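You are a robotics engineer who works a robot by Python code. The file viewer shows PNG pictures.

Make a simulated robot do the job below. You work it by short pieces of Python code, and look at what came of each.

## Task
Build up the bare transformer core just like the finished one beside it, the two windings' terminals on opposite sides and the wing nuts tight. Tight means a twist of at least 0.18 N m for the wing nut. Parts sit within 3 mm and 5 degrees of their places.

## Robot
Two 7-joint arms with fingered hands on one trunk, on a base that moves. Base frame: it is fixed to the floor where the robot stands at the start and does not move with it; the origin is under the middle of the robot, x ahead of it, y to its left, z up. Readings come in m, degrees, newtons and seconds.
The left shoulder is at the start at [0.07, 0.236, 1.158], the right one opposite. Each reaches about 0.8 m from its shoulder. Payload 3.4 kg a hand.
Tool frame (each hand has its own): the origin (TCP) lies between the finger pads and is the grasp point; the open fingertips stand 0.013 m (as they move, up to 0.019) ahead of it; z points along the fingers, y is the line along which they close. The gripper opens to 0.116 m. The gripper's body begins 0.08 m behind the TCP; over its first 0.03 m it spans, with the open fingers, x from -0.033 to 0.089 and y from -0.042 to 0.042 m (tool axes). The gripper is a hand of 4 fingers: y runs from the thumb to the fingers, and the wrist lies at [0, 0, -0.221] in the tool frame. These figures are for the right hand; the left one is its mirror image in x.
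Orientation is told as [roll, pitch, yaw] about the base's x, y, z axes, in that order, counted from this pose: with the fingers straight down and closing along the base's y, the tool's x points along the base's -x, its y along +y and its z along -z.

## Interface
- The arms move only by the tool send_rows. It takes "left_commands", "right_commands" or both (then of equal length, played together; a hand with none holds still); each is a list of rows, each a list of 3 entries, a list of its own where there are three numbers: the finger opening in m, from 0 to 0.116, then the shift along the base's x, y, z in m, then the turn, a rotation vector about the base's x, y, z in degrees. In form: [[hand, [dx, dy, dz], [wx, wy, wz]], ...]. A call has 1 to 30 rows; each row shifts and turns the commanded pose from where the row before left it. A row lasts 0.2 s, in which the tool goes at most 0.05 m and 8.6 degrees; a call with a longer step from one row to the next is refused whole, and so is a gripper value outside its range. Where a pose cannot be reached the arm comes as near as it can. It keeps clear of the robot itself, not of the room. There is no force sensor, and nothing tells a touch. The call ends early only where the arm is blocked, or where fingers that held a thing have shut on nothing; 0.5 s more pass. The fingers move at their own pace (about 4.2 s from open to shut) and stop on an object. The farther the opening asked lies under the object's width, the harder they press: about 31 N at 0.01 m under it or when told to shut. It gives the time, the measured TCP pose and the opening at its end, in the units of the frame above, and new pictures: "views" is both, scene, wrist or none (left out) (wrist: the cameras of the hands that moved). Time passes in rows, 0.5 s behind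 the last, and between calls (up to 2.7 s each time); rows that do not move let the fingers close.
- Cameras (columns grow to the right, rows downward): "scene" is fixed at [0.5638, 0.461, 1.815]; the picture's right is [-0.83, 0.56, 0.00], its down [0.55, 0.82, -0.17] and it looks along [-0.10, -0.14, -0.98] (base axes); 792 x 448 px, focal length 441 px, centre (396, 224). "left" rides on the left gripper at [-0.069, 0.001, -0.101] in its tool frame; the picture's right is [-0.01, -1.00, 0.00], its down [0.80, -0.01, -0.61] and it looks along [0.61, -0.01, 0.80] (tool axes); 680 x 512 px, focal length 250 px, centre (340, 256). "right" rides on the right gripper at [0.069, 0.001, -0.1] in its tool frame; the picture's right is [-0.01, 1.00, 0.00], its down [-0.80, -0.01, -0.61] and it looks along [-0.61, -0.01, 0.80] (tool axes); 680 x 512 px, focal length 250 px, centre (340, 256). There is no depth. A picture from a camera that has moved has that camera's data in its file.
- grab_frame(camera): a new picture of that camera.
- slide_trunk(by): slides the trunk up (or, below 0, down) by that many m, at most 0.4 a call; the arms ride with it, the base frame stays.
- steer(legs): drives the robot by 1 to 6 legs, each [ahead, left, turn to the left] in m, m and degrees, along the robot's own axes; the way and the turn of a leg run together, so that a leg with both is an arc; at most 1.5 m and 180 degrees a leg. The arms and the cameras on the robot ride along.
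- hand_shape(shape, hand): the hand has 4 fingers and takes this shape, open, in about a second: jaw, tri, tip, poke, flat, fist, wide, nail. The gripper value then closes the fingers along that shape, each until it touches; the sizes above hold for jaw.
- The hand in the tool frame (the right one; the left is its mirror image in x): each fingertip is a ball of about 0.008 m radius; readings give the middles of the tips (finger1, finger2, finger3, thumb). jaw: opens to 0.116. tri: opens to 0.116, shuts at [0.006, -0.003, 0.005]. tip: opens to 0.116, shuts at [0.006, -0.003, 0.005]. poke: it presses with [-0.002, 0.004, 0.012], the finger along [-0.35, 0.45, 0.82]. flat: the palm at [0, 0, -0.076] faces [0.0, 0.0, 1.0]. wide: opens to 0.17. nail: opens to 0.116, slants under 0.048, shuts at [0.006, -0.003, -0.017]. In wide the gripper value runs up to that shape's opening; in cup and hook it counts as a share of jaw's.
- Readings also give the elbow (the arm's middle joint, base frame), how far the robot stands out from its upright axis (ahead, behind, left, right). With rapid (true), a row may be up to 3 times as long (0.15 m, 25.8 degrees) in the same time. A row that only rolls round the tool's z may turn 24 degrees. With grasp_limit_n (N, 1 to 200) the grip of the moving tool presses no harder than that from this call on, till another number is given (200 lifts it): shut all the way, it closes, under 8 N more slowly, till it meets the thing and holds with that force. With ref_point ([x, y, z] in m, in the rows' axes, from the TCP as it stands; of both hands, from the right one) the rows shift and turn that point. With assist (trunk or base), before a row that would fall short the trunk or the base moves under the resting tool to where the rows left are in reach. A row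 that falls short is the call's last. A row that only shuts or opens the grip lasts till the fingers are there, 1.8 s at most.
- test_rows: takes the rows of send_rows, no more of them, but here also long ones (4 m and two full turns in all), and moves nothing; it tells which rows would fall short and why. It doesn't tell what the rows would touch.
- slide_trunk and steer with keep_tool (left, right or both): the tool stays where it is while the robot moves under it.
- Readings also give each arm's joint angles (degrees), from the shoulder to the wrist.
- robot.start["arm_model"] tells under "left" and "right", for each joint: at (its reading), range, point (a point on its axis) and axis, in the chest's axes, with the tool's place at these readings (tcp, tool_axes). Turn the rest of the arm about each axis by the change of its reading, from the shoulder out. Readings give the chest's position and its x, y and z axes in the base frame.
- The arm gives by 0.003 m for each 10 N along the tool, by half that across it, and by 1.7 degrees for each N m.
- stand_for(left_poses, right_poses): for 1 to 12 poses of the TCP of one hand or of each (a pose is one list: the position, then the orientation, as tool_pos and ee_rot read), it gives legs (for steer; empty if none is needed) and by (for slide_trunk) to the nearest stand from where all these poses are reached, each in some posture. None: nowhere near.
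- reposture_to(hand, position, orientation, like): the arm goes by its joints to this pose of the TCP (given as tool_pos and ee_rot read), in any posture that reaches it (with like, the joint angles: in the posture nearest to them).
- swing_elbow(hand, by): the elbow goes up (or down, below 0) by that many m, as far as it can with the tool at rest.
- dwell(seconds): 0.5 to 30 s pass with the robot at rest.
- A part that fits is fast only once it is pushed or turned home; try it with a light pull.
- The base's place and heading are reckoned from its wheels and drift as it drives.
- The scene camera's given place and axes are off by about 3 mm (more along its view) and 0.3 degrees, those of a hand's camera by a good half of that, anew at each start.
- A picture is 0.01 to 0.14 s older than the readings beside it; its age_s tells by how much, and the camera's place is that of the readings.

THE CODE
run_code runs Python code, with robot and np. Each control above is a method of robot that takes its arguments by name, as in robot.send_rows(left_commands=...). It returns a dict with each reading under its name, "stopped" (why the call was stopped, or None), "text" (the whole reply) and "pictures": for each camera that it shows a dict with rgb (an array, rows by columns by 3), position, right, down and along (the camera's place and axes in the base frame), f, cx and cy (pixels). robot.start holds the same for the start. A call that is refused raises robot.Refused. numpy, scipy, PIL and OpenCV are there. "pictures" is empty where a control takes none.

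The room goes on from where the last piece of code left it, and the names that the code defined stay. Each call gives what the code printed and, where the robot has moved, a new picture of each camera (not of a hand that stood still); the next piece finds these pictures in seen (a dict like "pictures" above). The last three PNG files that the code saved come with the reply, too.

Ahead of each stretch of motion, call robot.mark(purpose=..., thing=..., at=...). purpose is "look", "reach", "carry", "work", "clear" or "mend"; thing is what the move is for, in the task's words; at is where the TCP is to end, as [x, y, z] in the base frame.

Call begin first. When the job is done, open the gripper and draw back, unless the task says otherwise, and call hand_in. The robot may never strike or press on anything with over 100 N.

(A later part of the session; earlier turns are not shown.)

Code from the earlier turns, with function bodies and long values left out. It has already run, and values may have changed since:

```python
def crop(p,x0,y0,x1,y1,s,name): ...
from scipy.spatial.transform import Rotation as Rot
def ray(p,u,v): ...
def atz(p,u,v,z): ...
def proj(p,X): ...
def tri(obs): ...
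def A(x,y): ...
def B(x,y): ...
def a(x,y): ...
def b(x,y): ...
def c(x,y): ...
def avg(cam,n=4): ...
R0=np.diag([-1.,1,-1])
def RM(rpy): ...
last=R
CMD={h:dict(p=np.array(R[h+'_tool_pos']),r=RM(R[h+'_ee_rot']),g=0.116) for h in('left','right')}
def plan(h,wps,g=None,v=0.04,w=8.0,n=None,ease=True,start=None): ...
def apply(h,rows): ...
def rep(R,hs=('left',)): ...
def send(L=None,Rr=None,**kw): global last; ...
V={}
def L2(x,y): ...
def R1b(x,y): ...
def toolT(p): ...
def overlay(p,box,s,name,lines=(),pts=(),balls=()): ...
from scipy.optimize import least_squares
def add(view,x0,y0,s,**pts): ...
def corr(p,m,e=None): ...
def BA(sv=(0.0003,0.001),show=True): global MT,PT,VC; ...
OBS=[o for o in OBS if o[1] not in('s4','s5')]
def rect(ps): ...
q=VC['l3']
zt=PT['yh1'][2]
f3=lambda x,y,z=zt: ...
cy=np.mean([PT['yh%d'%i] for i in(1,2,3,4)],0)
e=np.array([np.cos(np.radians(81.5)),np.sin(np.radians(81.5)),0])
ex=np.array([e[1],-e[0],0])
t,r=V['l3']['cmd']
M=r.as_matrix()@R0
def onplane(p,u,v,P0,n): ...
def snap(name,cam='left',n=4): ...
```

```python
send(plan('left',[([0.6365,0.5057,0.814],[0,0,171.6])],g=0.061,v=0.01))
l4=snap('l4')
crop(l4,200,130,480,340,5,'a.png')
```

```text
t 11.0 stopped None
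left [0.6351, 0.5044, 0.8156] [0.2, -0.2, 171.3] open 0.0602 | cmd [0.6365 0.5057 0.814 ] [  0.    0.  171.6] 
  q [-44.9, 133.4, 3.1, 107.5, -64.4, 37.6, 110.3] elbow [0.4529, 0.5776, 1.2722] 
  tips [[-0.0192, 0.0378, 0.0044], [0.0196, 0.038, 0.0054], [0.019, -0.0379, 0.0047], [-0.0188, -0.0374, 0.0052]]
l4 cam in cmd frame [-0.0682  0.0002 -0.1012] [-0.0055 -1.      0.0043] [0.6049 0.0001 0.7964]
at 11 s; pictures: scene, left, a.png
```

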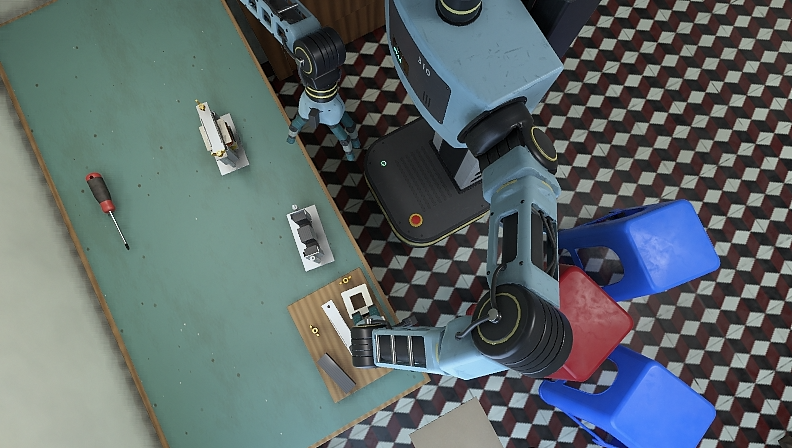

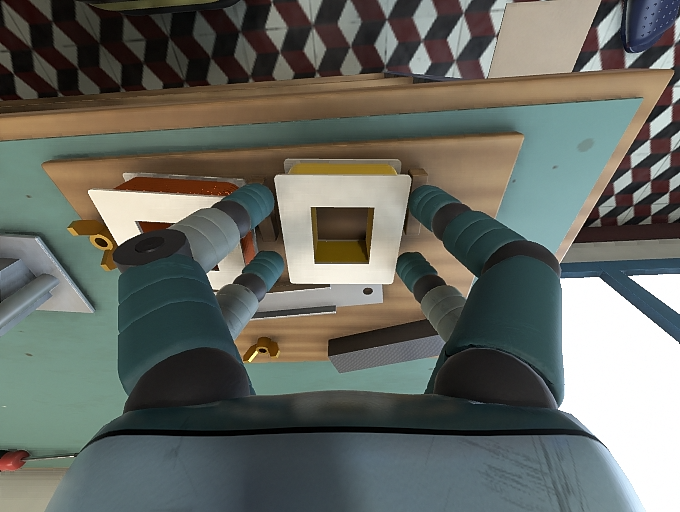

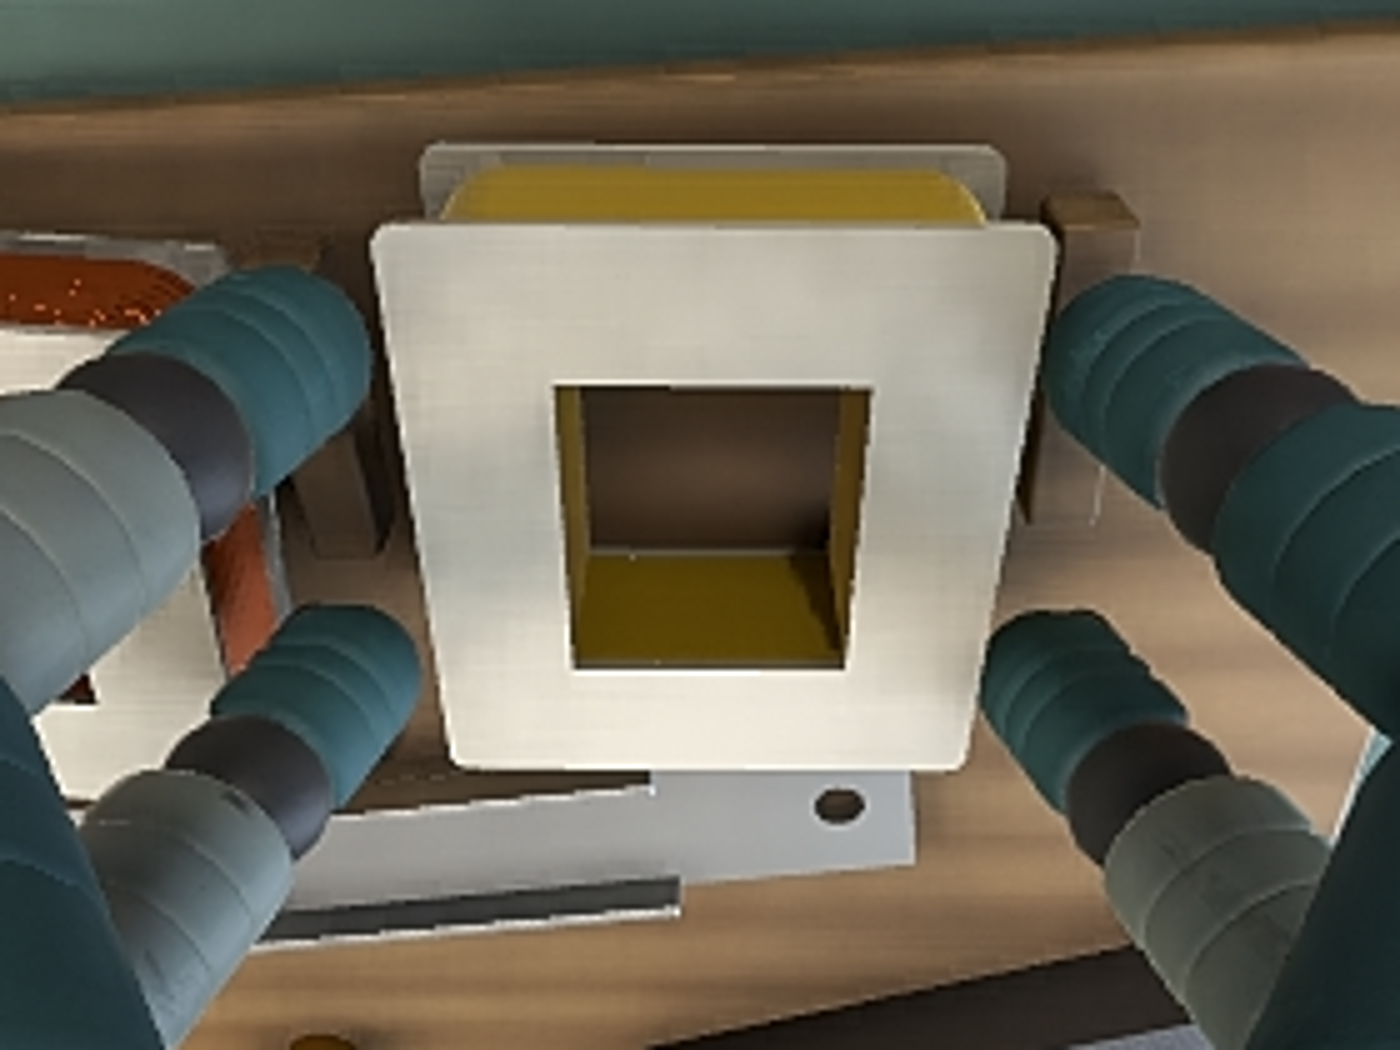

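```python
add('l4',200,130,5,yh1=(553,384),yh2=(873,389),yh3=(845,669),yh4=(573,669),h2=(839,806))
def hold(g,n=1): return [[g,[0,0,0],[0,0,0]] for i in range(n)]
send([[0.061,[0.0004,0.0003,-0.001],[0,0,0]]]+hold(0.04,3),grasp_limit_n=15)
l5=snap('l5')
crop(l5,200,130,480,340,5,'a.png')
```

```text
t 12.9 stopped None
left [0.6353, 0.5067, 0.8135] [0.2, -0.1, 171.3] open 0.0521 | cmd [0.6369 0.506  0.813 ] [  0.    0.  171.6] 
  q [-45.4, 133.3, 3.3, 107.1, -64.4, 37.4, 110.1] elbow [0.4521, 0.5775, 1.2687] 
  tips [[-0.0194, 0.0334, 0.0049], [0.0193, 0.0335, 0.0047], [0.0185, -0.0346, 0.004], [-0.0183, -0.0342, 0.0035]]
l5 cam in cmd frame [-0.068  -0.0006 -0.0997] [-0.005  -1.      0.0049] [0.6058 0.0009 0.7955]
at 13 s; pictures: scene, left, a.png
```

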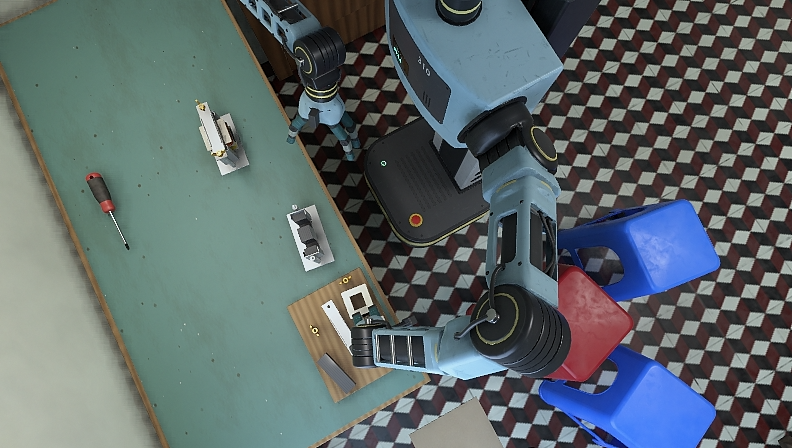

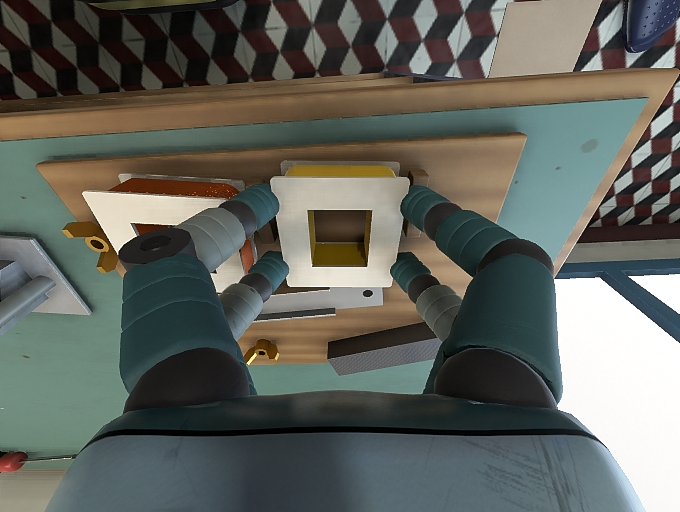

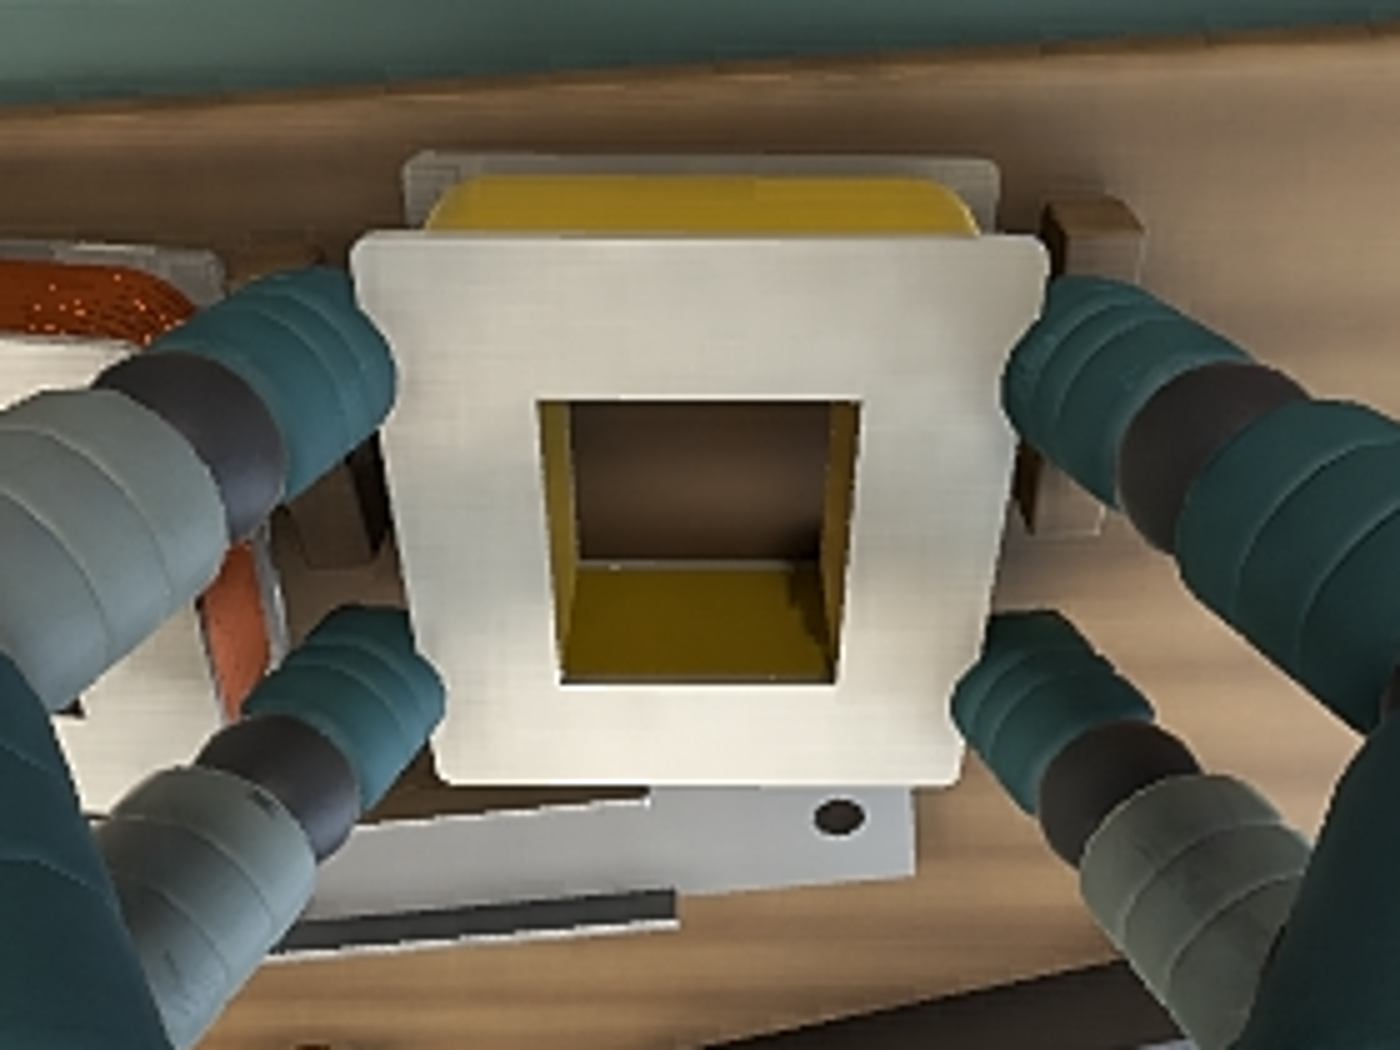

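```python
CC=np.array([0.6458,0.2348]); YAW=77.0
robot.mark(purpose='carry',thing='yellow winding',at=[CC[0],CC[1],0.826])
rows=plan('left',[([0.6369,0.506,0.85],None),([0.639,0.46,0.90],[0,0,150]),([0.648,0.33,0.925],[0,0,95]),([0.6465,0.245,0.915],[0,0,YAW]),([CC[0],CC[1],0.884],[0,0,YAW])],v=[.015,.03,.03,.025,.012])
print(len(rows),robot.test_rows(left_commands=rows)['text'][:100])
send(rows)
l6=snap('l6'); r3=snap('r3','right')
crop(l6,200,100,480,340,5,'a.png'); crop(r3,280,185,420,345,7,'b.png')
```

```text
20 left hand would fall short: row 18, 19, 20 (row 18: joint 1, 2 at its end (1 is at the shoulder); sh
t 16.8 stopped None
left [0.6449, 0.2456, 0.9152] [0.1, 0.3, 77.5] open 0.0521 | cmd [0.6458 0.2348 0.884 ] [ 0.  0. 77.] 
  q [-66.0, 146.5, 58.8, 106.9, -74.8, 68.2, 57.2] elbow [0.5176, 0.507, 1.2415] 
  tips [[-0.0194, 0.0334, 0.0049], [0.0193, 0.0335, 0.0047], [0.0185, -0.0346, 0.004], [-0.0183, -0.0342, 0.0035]]
l6 cam in cmd frame [-0.0804  0.003  -0.1309] [-0.0183 -0.9999  0.0019] [ 0.6103 -0.0096  0.7921]
r3 cam in cmd frame [ 0.0673 -0.0007 -0.0995] [-0.0027  1.     -0.0029] [-0.6068  0.0007  0.7949]
at 17 s; pictures: scene, left, a.png, b.png
```

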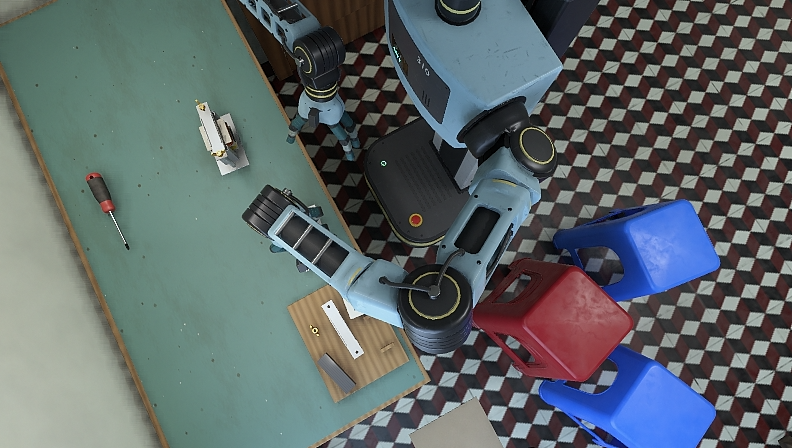

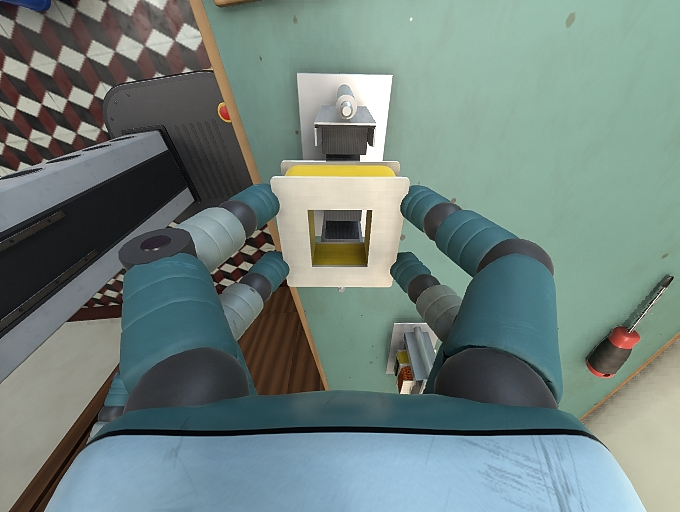

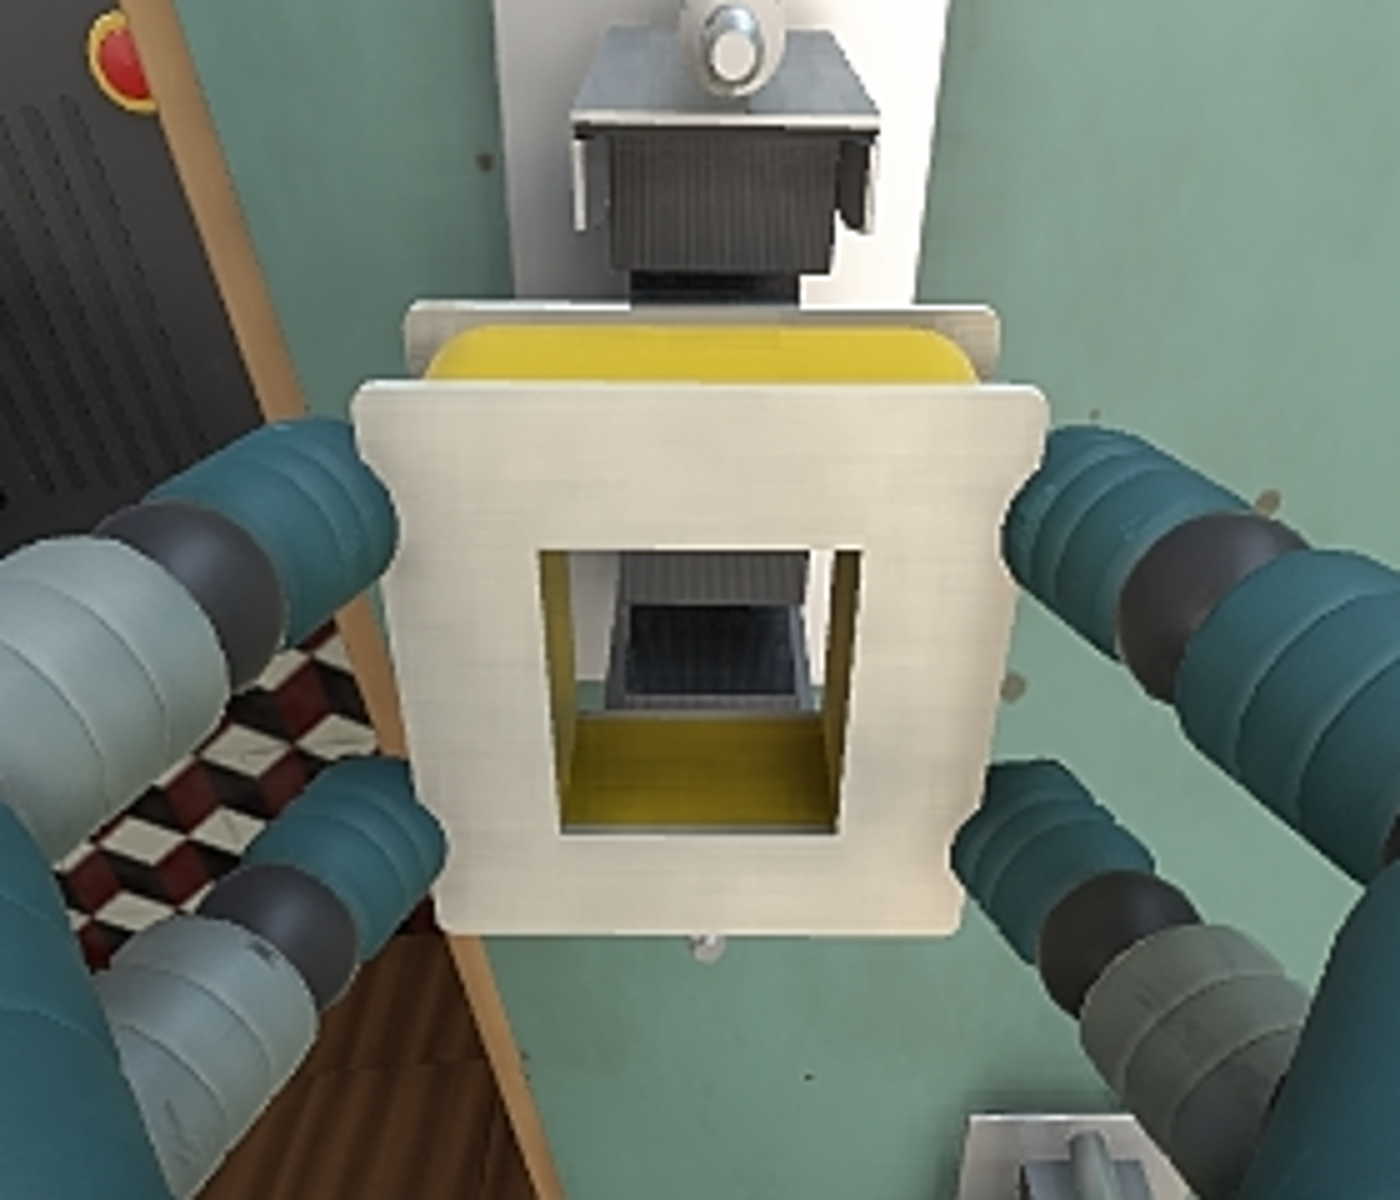

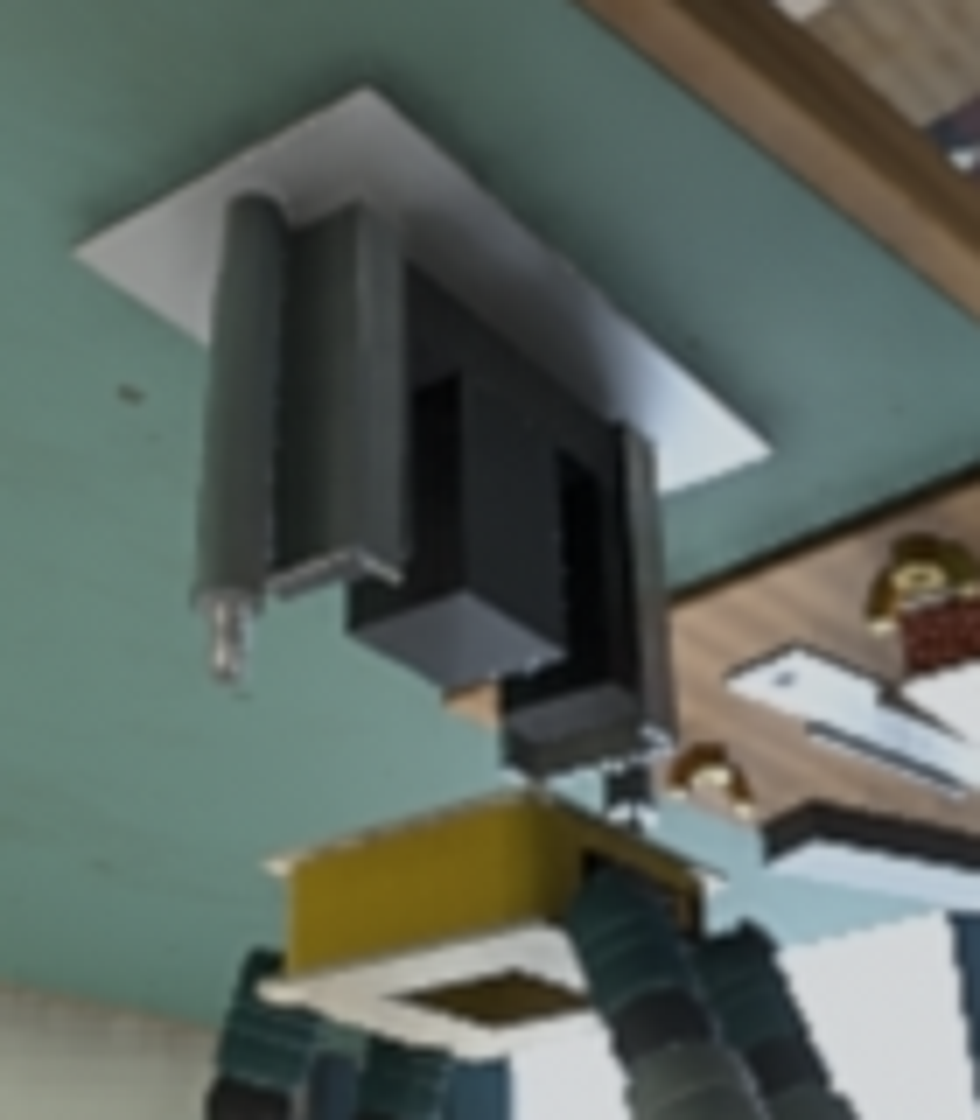

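```python
print(last['text'])
AM=robot.start['arm_model']
def fk(h,qd,all=False):
    m=AM[h];Rm=np.eye(3);t=np.zeros(3);pts=[]
    for i in range(7):
        ax=np.array(m['axis'][i]);p=np.array(m['point'][i]);pts.append(Rm@p+t)
        Ri=Rot.from_rotvec(ax/np.linalg.norm(ax)*np.radians(qd[i]-m['at'][i])).as_matrix()
        t=Rm@(p-Ri@p)+t;Rm=Rm@Ri
    out=(Rm@np.array(m['tcp'])+t,Rm@np.array(m['tool_axes']).T)
    return out+(pts,) if all else out
CH=np.array(last['chest position']);CA=np.array(last['chest axes']).T
p,M,pts=fk('left',last['left_joint angles'],True);print(CH+CA@p,CA@M,CH+CA@pts[3])
def ik(h,pos,rpy,q0,ch=None,ca=None,wreg=0.002):
    ch=CH if ch is None else ch; ca=CA if ca is None else ca
    rg=np.array(AM[h]['range']);mid=rg.mean(1);half=(rg[:,1]-rg[:,0])/2
    Pd=ca.T@(np.array(pos)-ch);Md=ca.T@RM(rpy).as_matrix()@R0
    def f(q):
        p,M=fk(h,q);return np.r_[(p-Pd),0.3*Rot.from_matrix(M@Md.T).as_rotvec(),wreg*((q-mid)/half)**4]
    s=least_squares(f,np.clip(q0,rg[:,0]+.1,rg[:,1]-.1),bounds=(rg[:,0],rg[:,1]),max_nfev=60)
    return np.round(s.x),round(float(np.linalg.norm(s.fun[:6])),4)
q=np.array(last['left_joint angles']);qf=q+[180,180-2*q[1],-180,0,0,0,0]
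TG=[([.6458,.2348,.915],77),([.6458,.2348,.826],77),([.632,.176,.885],0),([.632,.176,.885],180),([.631,.422,.812],78),([.756,.527,.8],100)]
for P_,y in TG: print('flip',P_,*ik('left',P_,[0,0,y],qf))
for dz in(0,-.1):
  for P_,y in TG[:3]: print('same',dz,P_,*ik('left',P_,[0,0,y],q,ch=CH+[0,0,dz]))
for P_,y in TG: print('turn',P_,*ik('left',P_,[0,0,y],q,ch=CH+[0,-.03,-.1],ca=RM([0,0,-25]).as_matrix()))
```

```text
clock: 16.8
left_tool_pos: [0.6449, 0.2456, 0.9152]
left_ee_rot: [0.1, 0.3, 77.5]
left_opening: 0.0521
left_shape: jaw
left_fingertips: [[-0.0194, 0.0334, 0.0049], [0.0193, 0.0335, 0.0047], [0.0185, -0.0346, 0.004], [-0.0183, -0.0342, 0.0035]]
left_joint angles: [-66.0, 146.5, 58.8, 106.9, -74.8, 68.2, 57.2]
left_elbow: [0.5176, 0.507, 1.2415]
left hand out of reach, approached as far as the arm can: row 17 (row 17: joint 1, 2 at its end (1 is at the shoulder); short by 0.004 m and 1.0 degrees)
right_tool_pos: [0.5017, 0.1061, 0.9258]
right_ee_rot: [-0.1, -22.0, 40.3]
right_opening: 0.1155
right_shape: jaw
right_fingertips: [[0.0194, 0.0659, 0.005], [-0.0189, 0.0658, 0.0057], [-0.0192, -0.0666, 0.0047], [0.0184, -0.0657, 0.0051]]
right_joint angles: [77.1, 40.7, -86.2, 144.3, 61.7, -83.4, -31.9]
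right_elbow: [0.4488, -0.2535, 1.1089]
left joints allow a turn about the tool's z of: [230.0, -110.0]
trunk travel left (down, up): [-0.665, 0.275]
robot x, y, heading: [0.1919, 0.1635, -4.6]
stands out: [0.513, 0.263, 0.439, 0.454]
chest position: [0.196, 0.1631, 1.1582]
chest axes: [[0.9967, -0.0808, -0.0028], [0.0808, 0.9967, -0.0001], [0.0028, -0.0001, 1.0]]
[0.6439 0.2448 0.9167] [[-0.215  -0.9766 -0.0001]
 [-0.9766  0.215  -0.0024]
 [ 0.0024 -0.0004 -1.    ]] [0.5189 0.5025 1.2433]
flip [0.6458, 0.2348, 0.915] [  97.   37. -102.  105.  -87.   81.   59.] 0.0
flip [0.6458, 0.2348, 0.826] [  82.   35.  -99.  101. -100.   77.   59.] 0.0
flip [0.632, 0.176, 0.885] [  93.   26. -102.  100.  -90.   79.  -11.] 0.0
flip [0.632, 0.176, 0.885] [ 112.   18. -124.  100.  -72.   61.  166.] 0.0001
flip [0.631, 0.422, 0.812] [  68.   69.  -88.  112. -104.   76.   37.] 0.0
flip [0.756, 0.527, 0.8] [ 72.  55. -88.  68. -94.  74.  27.] 0.0
same 0 [0.6458, 0.2348, 0.915] [-66. 147.  59. 107. -75.  68.  57.] 0.0067
same 0 [0.6458, 0.2348, 0.826] [-66. 147.  45. 111. -80.  51.  59.] 0.0412
same 0 [0.632, 0.176, 0.885] [-66. 147.  58. 113. -78.  60. -13.] 0.054
same -0.1 [0.6458, 0.2348, 0.915] [-57. 147.  65. 103. -64.  79.  54.] 0.0001
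same -0.1 [0.6458, 0.2348, 0.826] [-66. 147.  61. 106. -74.  70.  57.] 0.0038
same -0.1 [0.632, 0.176, 0.885] [-66. 147.  73. 109. -72.  77. -14.] 0.0319
turn [0.6458, 0.2348, 0.915] [-15. 118.  23. 127. -65.  78.  55.] 0.0
turn [0.6458, 0.2348, 0.826] [-29. 118.  20. 129. -77.  66.  60.] 0.0
turn [0.632, 0.176, 0.885] [-34. 126.  38. 126. -67.  72. -11.] 0.0
turn [0.632, 0.176, 0.885] [-28. 132.  30. 126. -61.  65. 166.] 0.0
turn [0.631, 0.422, 0.812] [ -49.   56.   57.  130. -105.  105.   24.] 0.0
turn [0.756, 0.527, 0.8] [ -35.   74.   42.   89. -104.   96.   23.] 0.0
at 17 s; pictures: none, as the robot has not moved
```

```python
TG=[([.6458,.2348,.915],77),([.6458,.2348,.826],77),([.632,.176,.885],0),([.632,.176,.885],150),([.631,.422,.812],78),([.756,.527,.8],100),([.695,.455,.8],90),([.63,.366,.8],90),([.747,.423,.8],90)]
for hd,dz in((-25,0),(-30,0),(-25,-.07)):
  print(hd,dz)
  for P_,y in TG: print('  ',P_,*ik('left',P_,[0,0,y],[-25,125,20,120,-70,60,50],ch=CH+[0,0,dz],ca=RM([0,0,hd]).as_matrix(),wreg=.0005))
```

```text
-25 0
   [0.6458, 0.2348, 0.915] [-37. 126.  26. 127. -76.  61.  64.] 0.0
   [0.6458, 0.2348, 0.826] [-54. 131.  24. 122. -87.  48.  70.] 0.0
   [0.632, 0.176, 0.885] [-53. 136.  38. 123. -79.  57.  -2.] 0.0
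   [0.632, 0.176, 0.885] [-52. 136.  37. 123. -78.  56. 148.] 0.0
   [0.631, 0.422, 0.812] [ 15. 109. -52. 127. -96.  50.  40.] 0.0
   [0.756, 0.527, 0.8] [ -9.  96. -23.  87. -80.  59.  28.] 0.0
   [0.695, 0.455, 0.8] [ -6. 106. -33. 109. -85.  49.  38.] 0.0
   [0.63, 0.366, 0.8] [ -16.  105.  -20.  128. -101.   52.   66.] 0.0
   [0.747, 0.423, 0.8] [-41. 112.   3.  98. -76.  49.  37.] 0.0
-30 0
   [0.6458, 0.2348, 0.915] [-27. 116.  16. 131. -80.  65.  66.] 0.0
   [0.6458, 0.2348, 0.826] [-46. 124.  16. 127. -91.  48.  72.] 0.0
   [0.632, 0.176, 0.885] [-46. 129.  30. 127. -81.  57.  -0.] 0.0
   [0.632, 0.176, 0.885] [-43. 134.  26. 127. -77.  52. 149.] 0.0
   [0.631, 0.422, 0.812] [ 29. 115. -70. 129. -96.  47.  39.] 0.0
   [0.756, 0.527, 0.8] [ -36.   62.   35.   89. -112.   86.   24.] 0.0
   [0.695, 0.455, 0.8] [ 15. 110. -57. 112. -84.  46.  37.] 0.0
   [0.63, 0.366, 0.8] [   7.  109.  -47.  131. -102.   48.   66.] 0.0
   [0.747, 0.423, 0.8] [-10. 102. -26. 102. -83.  53.  37.] 0.0
-25 -0.07
   [0.6458, 0.2348, 0.915] [-29. 122.  31. 126. -68.  73.  61.] 0.0
   [0.6458, 0.2348, 0.826] [-40. 127.  25. 126. -78.  57.  65.] 0.0
   [0.632, 0.176, 0.885] [-44. 132.  43. 123. -70.  67.  -6.] 0.0
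   [0.632, 0.176, 0.885] [-42. 133.  40. 123. -68.  65. 143.] 0.0
   [0.631, 0.422, 0.812] [ 39. 114. -61. 132. -88.  64.  35.] 0.0
   [0.756, 0.527, 0.8] [  4. 106. -33.  92. -72.  63.  27.] 0.0
   [0.695, 0.455, 0.8] [ 21. 109. -46. 114. -82.  61.  36.] 0.0
   [0.63, 0.366, 0.8] [ 15. 108. -37. 133. -91.  62.  60.] 0.0
   [0.747, 0.423, 0.8] [-16. 105.  -7. 103. -80.  65.  37.] 0.0
at 17 s; pictures: none, as the robot has not moved
```

```python
last=robot.steer(legs=[[0,0,-24]],keep_tool='both')
print(last['text'])
MP={'left':np.array([-0.0687,0.0007,-0.1006]),'right':np.array([0.069,0.0006,-0.1004])}
def orth(C):
    U,_,Vt=np.linalg.svd(C); return U@Vt
MC={'left':orth(np.array([[-0.0095,-1,0.0005],[0.7938,-0.0075,-0.608],[0.608,-0.0058,0.7938]]).T),'right':orth(np.array([[-0.009,1,0],[-0.7939,-0.007,-0.608],[-0.608,-0.0055,0.7939]]).T)}
def tool_from_cam(p):
    h=p['cam'];C=orth(np.stack([p['right'],p['down'],p['along']],1));M=C@MC[h].T
    return p['position']-M@MP[h],Rot.from_matrix(M@R0)
def resync(h):
    p=avg(h,1);CMD[h]['p'],CMD[h]['r']=tool_from_cam(p);print(h,'at',CMD[h]['p'],CMD[h]['r'].as_euler('xyz',degrees=True))
resync('left');resync('right')
l7=snap('l7'); r4=snap('r4','right')
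crop(l7,260,50,440,300,5,'a.png'); crop(r4,280,185,460,345,7,'b.png');crop(l7,140,0,680,300,3,'c.png')
```

```text
clock: 20.7
left_tool_pos: [0.6466, 0.2517, 0.9155]
left_ee_rot: [0.3, 0.2, 78.1]
left_opening: 0.0521
left_shape: jaw
left_fingertips: [[-0.0194, 0.0334, 0.0049], [0.0193, 0.0335, 0.0047], [0.0185, -0.0346, 0.004], [-0.0183, -0.0342, 0.0035]]
left_joint angles: [-50.3, 101.8, 43.9, 131.2, -88.7, 79.7, 66.0]
left_elbow: [0.5541, 0.5404, 1.1899]
right_tool_pos: [0.5016, 0.1077, 0.9253]
right_ee_rot: [0.0, -22.1, 40.5]
right_opening: 0.1155
right_shape: jaw
right_fingertips: [[0.0194, 0.0659, 0.005], [-0.0189, 0.0658, 0.0057], [-0.0192, -0.0666, 0.0047], [0.0184, -0.0657, 0.0051]]
right_joint angles: [78.2, 14.6, -87.4, 124.2, 65.8, -79.2, -49.1]
right_elbow: [0.3586, -0.2405, 1.1068]
trunk travel left (down, up): [-0.665, 0.275]
robot x, y, heading: [0.1923, 0.1637, -28.0]
stands out: [0.429, 0.263, 0.572, 0.336]
chest position: [0.1959, 0.1636, 1.1586]
chest axes: [[0.8818, -0.4715, -0.0022], [0.4715, 0.8819, -0.0016], [0.0027, 0.0003, 1.0]]
left at [0.6453 0.2509 0.9136] [ 0.2864  0.1549 78.0893]
right at [0.5018 0.1086 0.924 ] [ -0.0952 -21.9521  40.5323]
l7 cam in cmd frame [-0.0687  0.0007 -0.1006] [-0.0095 -1.      0.0002] [ 0.6081 -0.0055  0.7939]
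r4 cam in cmd frame [ 0.069   0.0006 -0.1004] [-0.0089  1.     -0.    ] [-0.6079 -0.0056  0.7939]
at 21 s; pictures: scene, left, a.png, b.png, c.png
```

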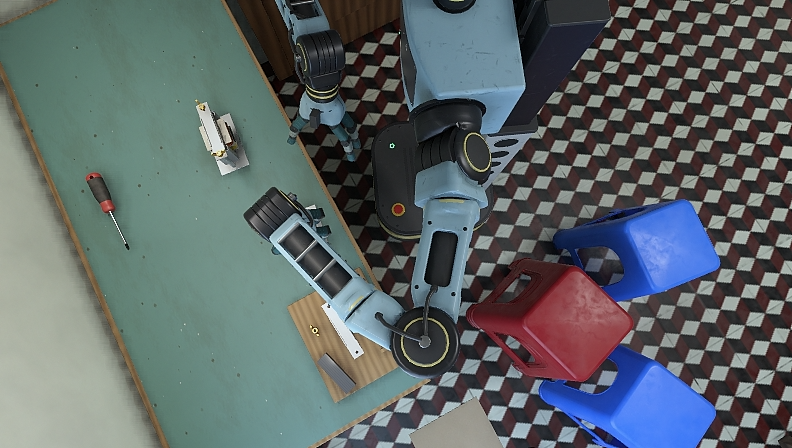

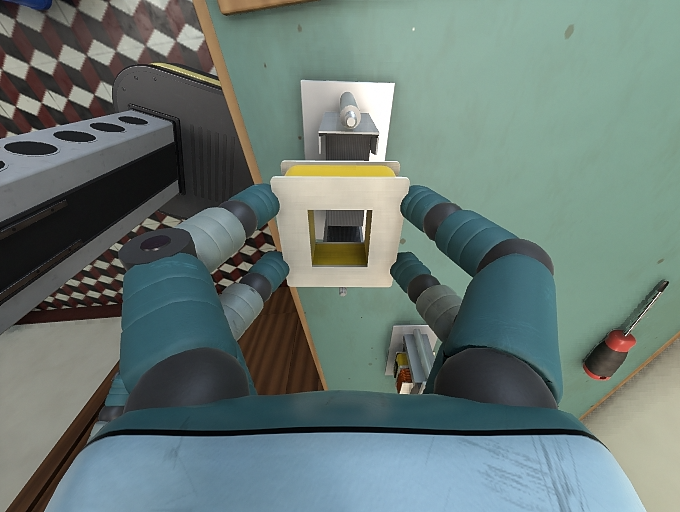

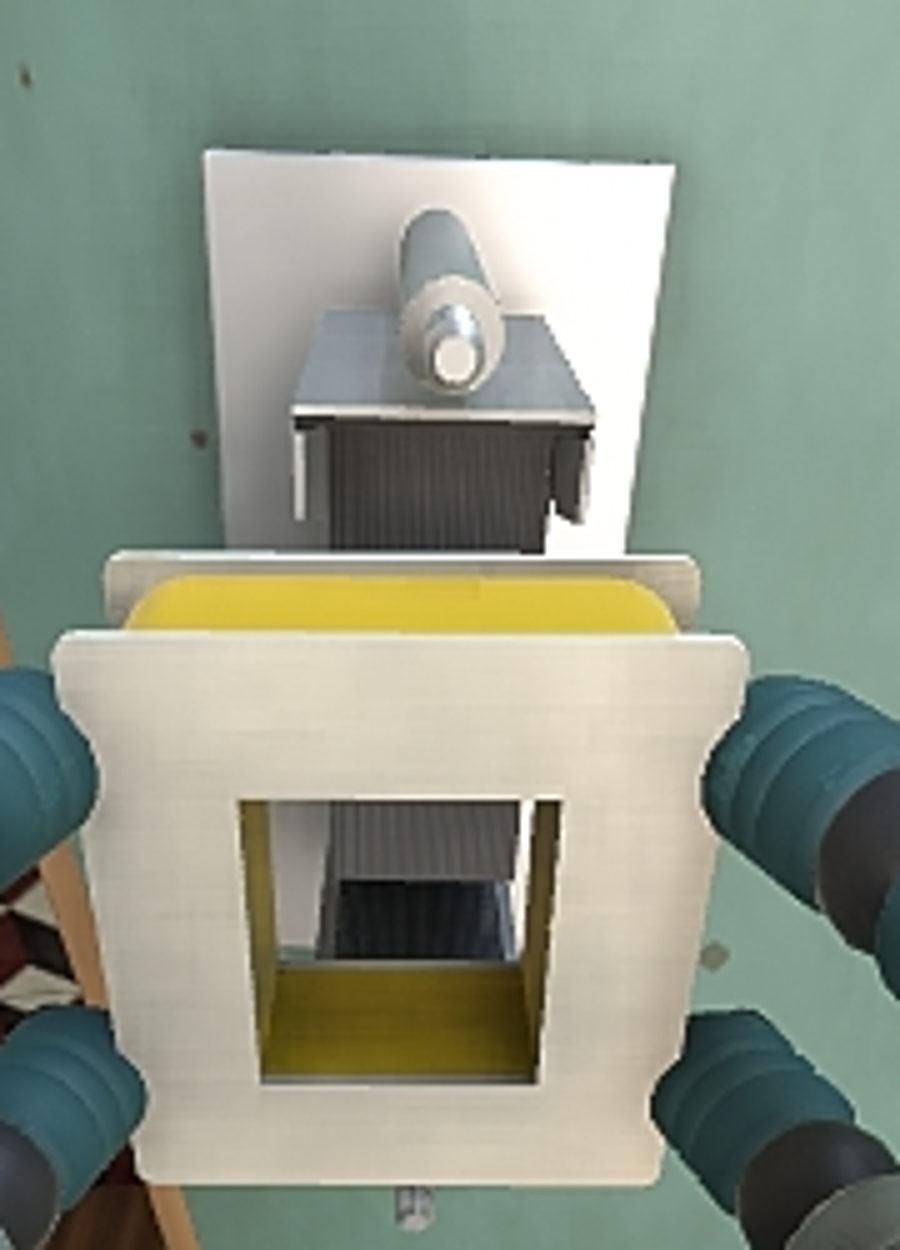

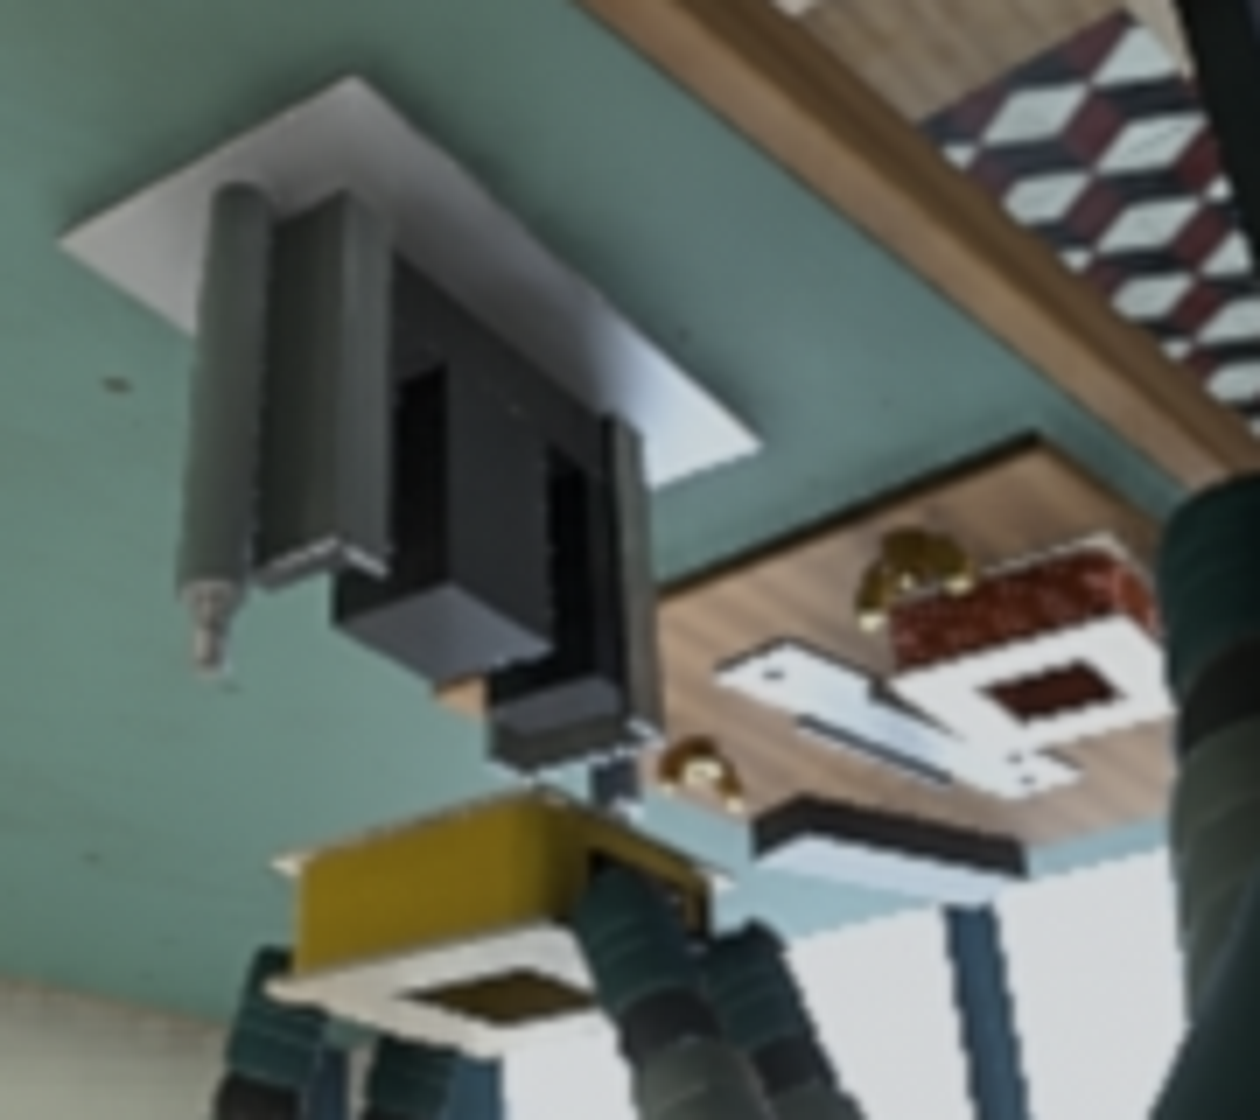

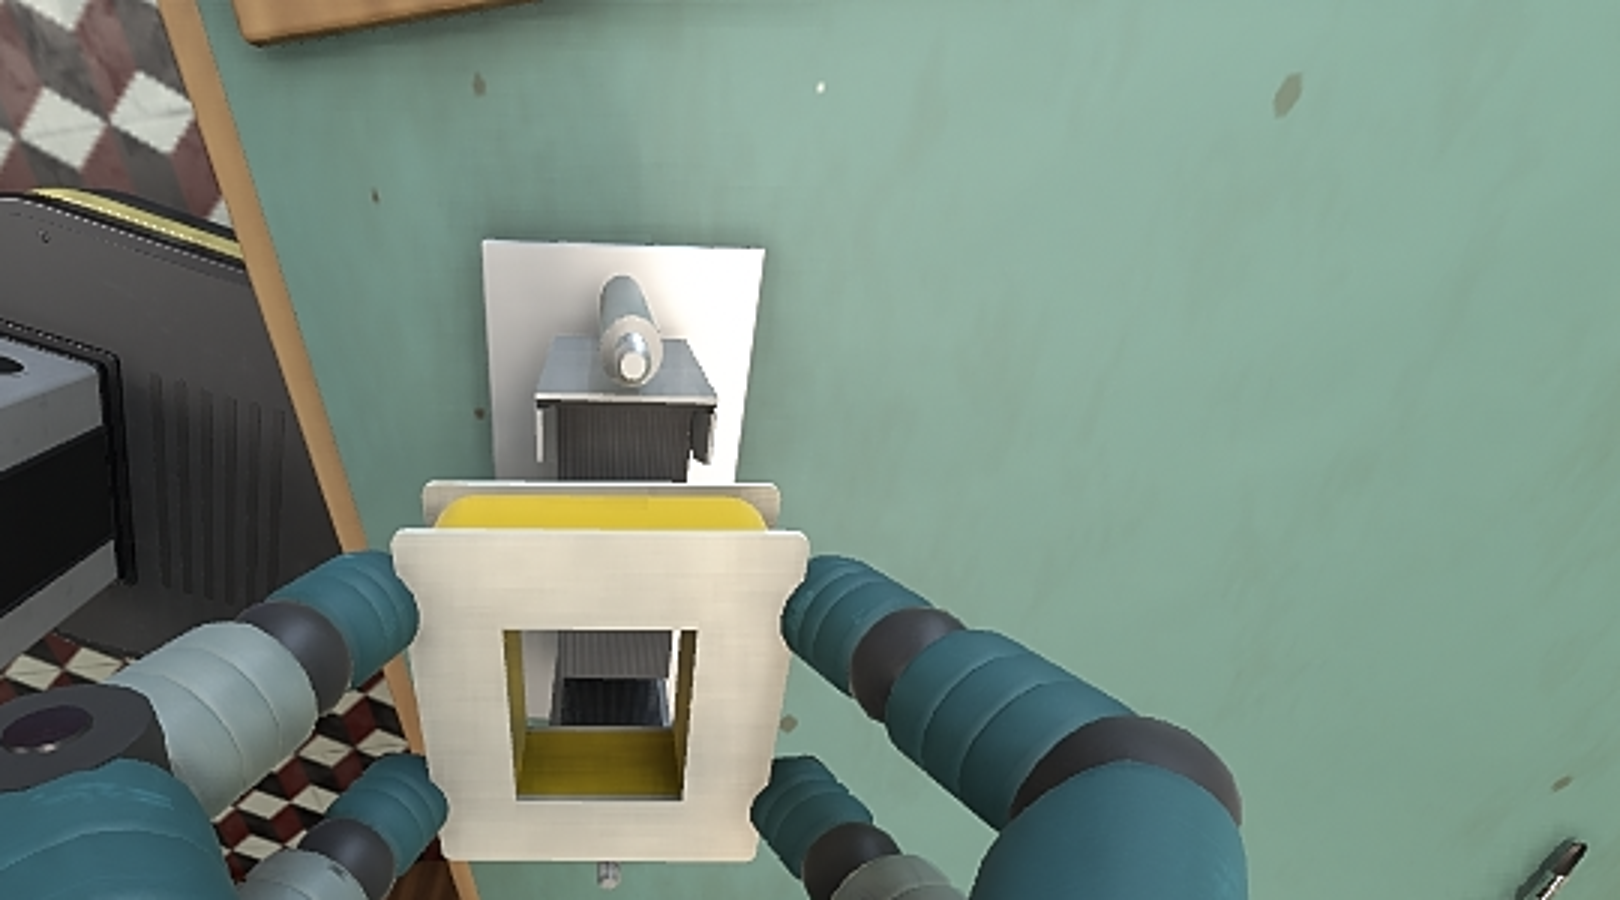

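```python
add('l6',200,100,5,st2=(733,55),s2=(485,162),c1=(620,604),c2=(804,604),s5=(1012,686),s4=(1268,503),st1=(708,951))
add('l7',260,50,5,s1=(26,77),s2=(199,438),b3=(204,150),b4=(676,166),st2=(454,358),c1=(328,879),c2=(515,882),s5=(714,955),st1=(415,1220))
add('l7',140,0,3,s3=(479,84),sw=(821,87))
add('r4',280,185,7,b1=(353,75),b2=(58,242),b3=(765,444),c1=(448,582),c2=(332,625),c3=(554,649),s5=(117,384),h1=(772,674))
add('r1',305,50,8,s5=(86,794),s4=(340,816)); add('l2',310,240,8,s4=(603,656),s5=(545,778)); add('r2',280,185,7,s5=(125,390))
OBS=[o for o in OBS if not(o[1] in('s4','s5') and o[0] in('r2','r4'))]
add('r2',280,185,7,s4=(125,390));add('r4',280,185,7,s4=(117,384))
EP1={'l1','l2','l3','l4','l5','l6','r1','r2','r3'}
def odo(p,o):
    Rz=Rot.from_rotvec([0,0,o[2]]).as_matrix();c=np.array([.192,.1635,0]);q=dict(p)
    q['position']=Rz@(p['position']-c)+c+[o[0],o[1],0]
    for k in('right','down','along'): q[k]=Rz@p[k]
    return q
def BA(sv=(0.0002,0.0007),show=True):
    global MT,PT,VC,OD
    views=sorted({o[0] for o in OBS}); names=sorted({o[1] for o in OBS if sum(q[1]==o[1] for q in OBS)>1})
    X0=np.array([tri([(V[v],u,w) for v,n,u,w in OBS if n==nm])[0] for nm in names])
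    idx={v:([names.index(o[1]) for o in OBS if o[0]==v and o[1] in names],np.array([o[2:] for o in OBS if o[0]==v and o[1] in names])) for v in views}
    nv=len(views)
    def un(x): return {'left':x[:6],'right':x[6:12]},x[12:15],x[15:15+6*nv].reshape(-1,6),x[15+6*nv:].reshape(-1,3)
    def cam(v,m,o,e):
        c=corr(V[v],m[V[v]['cam']],e); return odo(c,o) if v in EP1 else c
    def f(x):
        m,o,e,X=un(x); r=[]
        for i,v in enumerate(views): r.append(((proj(cam(v,m,o,e[i]),X[idx[v][0]])-idx[v][1])/0.3).ravel())
        r.append(x[:12]/np.tile([.0015]*3+[.003]*3,2)); r.append((e/np.repeat(sv,3)).ravel()); r.append(o/.01)
        return np.concatenate(r)
    s=least_squares(f,np.r_[np.zeros(15+6*nv),X0.ravel()],loss='soft_l1',f_scale=2,x_scale=.001)
    MT,OD,e,X=un(s.x); PT=dict(zip(names,X)); VC={v:cam(v,MT,OD,e[i]) for i,v in enumerate(views)}
    print('mount',MT,'odo',OD)
    for i,v in enumerate(views):
        r=proj(VC[v],X[idx[v][0]])-idx[v][1]; j=np.argmax(np.linalg.norm(r,axis=1))
        print(v,'rms %.2f'%np.sqrt((r**2).mean()),'worst',names[idx[v][0][j]],np.round(r[j],1),e[i])
    if show:
        for n in names: print(n,PT[n])
BA()
for n,ks in dict(base='b1 b3 b4 b2',leg='c1 c3 c4 c2',yh='yh1 yh2 yh3 yh4',rh='rh1 rh2 rh3 rh4').items(): print(n,*rect([PT[k] for k in ks.split()]))
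```

```text
mount {'left': array([-0.0001,  0.0012,  0.0009,  0.0041, -0.0019, -0.0008]), 'right': array([ 0.0022,  0.0004,  0.001 ,  0.0005, -0.0031, -0.0005])} odo [-0.0007 -0.0004  0.0014]
l1 rms 0.26 worst yh1 [0.5 0.4] [-0.0001 -0.0001  0.      0.0002 -0.0003 -0.0006]
l2 rms 0.25 worst b3 [-0.2 -0.9] [ 0.0001 -0.0001  0.0001  0.0005  0.0004 -0.0001]
l3 rms 0.14 worst yh1 [0.6 0. ] [ 0.0006 -0.0003 -0.0003  0.0007  0.0004  0.0007]
l4 rms 0.10 worst yh2 [-0.1 -0.1] [-0.0006  0.0002 -0.     -0.0004 -0.0005 -0.0001]
l6 rms 12.04 worst s4 [-45.   -2.4] [ 0.      0.0001  0.0003 -0.0001 -0.0002 -0.0001]
l7 rms 0.21 worst c2 [-0.6 -0.1] [-0.      0.0002 -0.     -0.0007  0.0001  0.0002]
r1 rms 0.21 worst k1 [-0.   0.8] [ 0.0002  0.     -0.      0.0002  0.0006  0.    ]
r2 rms 0.25 worst c3 [-0.5 -0.3] [-0.0002 -0.0004  0.0001  0.0013 -0.001   0.0001]
r4 rms 0.27 worst c1 [0.6 0.2] [ 0.      0.0004 -0.     -0.0019  0.0001 -0.0001]
b1 [0.5945 0.1741 0.785 ]
b2 [0.6635 0.1582 0.7855]
b3 [0.6265 0.3139 0.7854]
b4 [0.6958 0.2981 0.7852]
c1 [0.6279 0.2237 0.8492]
c2 [0.6551 0.2181 0.8492]
c3 [0.6349 0.2548 0.8498]
c4 [0.662  0.2487 0.8485]
h1 [0.6932 0.396  0.7924]
h2 [0.6938 0.5156 0.7923]
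k1 [0.7511 0.4784 0.804 ]
k1b [0.7514 0.4784 0.7881]
k2 [0.7323 0.572  0.8035]
k4 [0.778  0.4843 0.8041]
n1 [0.6289 0.3675 0.7975]
n2 [0.7463 0.4239 0.7969]
rh1 [0.6126 0.4102 0.812 ]
rh2 [0.6192 0.442  0.8125]
rh3 [0.6472 0.4363 0.812 ]
rh4 [0.6408 0.4048 0.8122]
s1 [0.6027 0.3277 0.7806]
s2 [0.6134 0.275  0.7807]
s3 [0.6338 0.3424 0.7808]
s4 [0.7039 0.1946 0.7805]
s5 [0.6954 0.148  0.7791]
sA [0.6181 0.6339 0.7776]
sB [0.6277 0.6222 0.7781]
sC [0.6324 0.6023 0.7785]
st1 [0.6321 0.1782 0.8785]
st2 [0.6586 0.2946 0.8782]
sw [0.7112 0.3263 0.7801]
yh1 [0.617  0.4939 0.8124]
yh2 [0.6213 0.5223 0.8124]
yh3 [0.6535 0.5175 0.8121]
yh4 [0.6496 0.489  0.8122]
base [0.6451 0.2361 0.7853] [0.1435 0.0709] [77.05 77.12]
leg [0.645  0.2363 0.8492] [0.0317 0.0277] [77.32 77.73]
yh [0.6354 0.5057 0.8123] [0.0288 0.0328] [81.76 81.54]
rh [0.63   0.4233 0.8121] [0.0323 0.0286] [78.39 78.95]
at 21 s; pictures: none, as the robot has not moved
```

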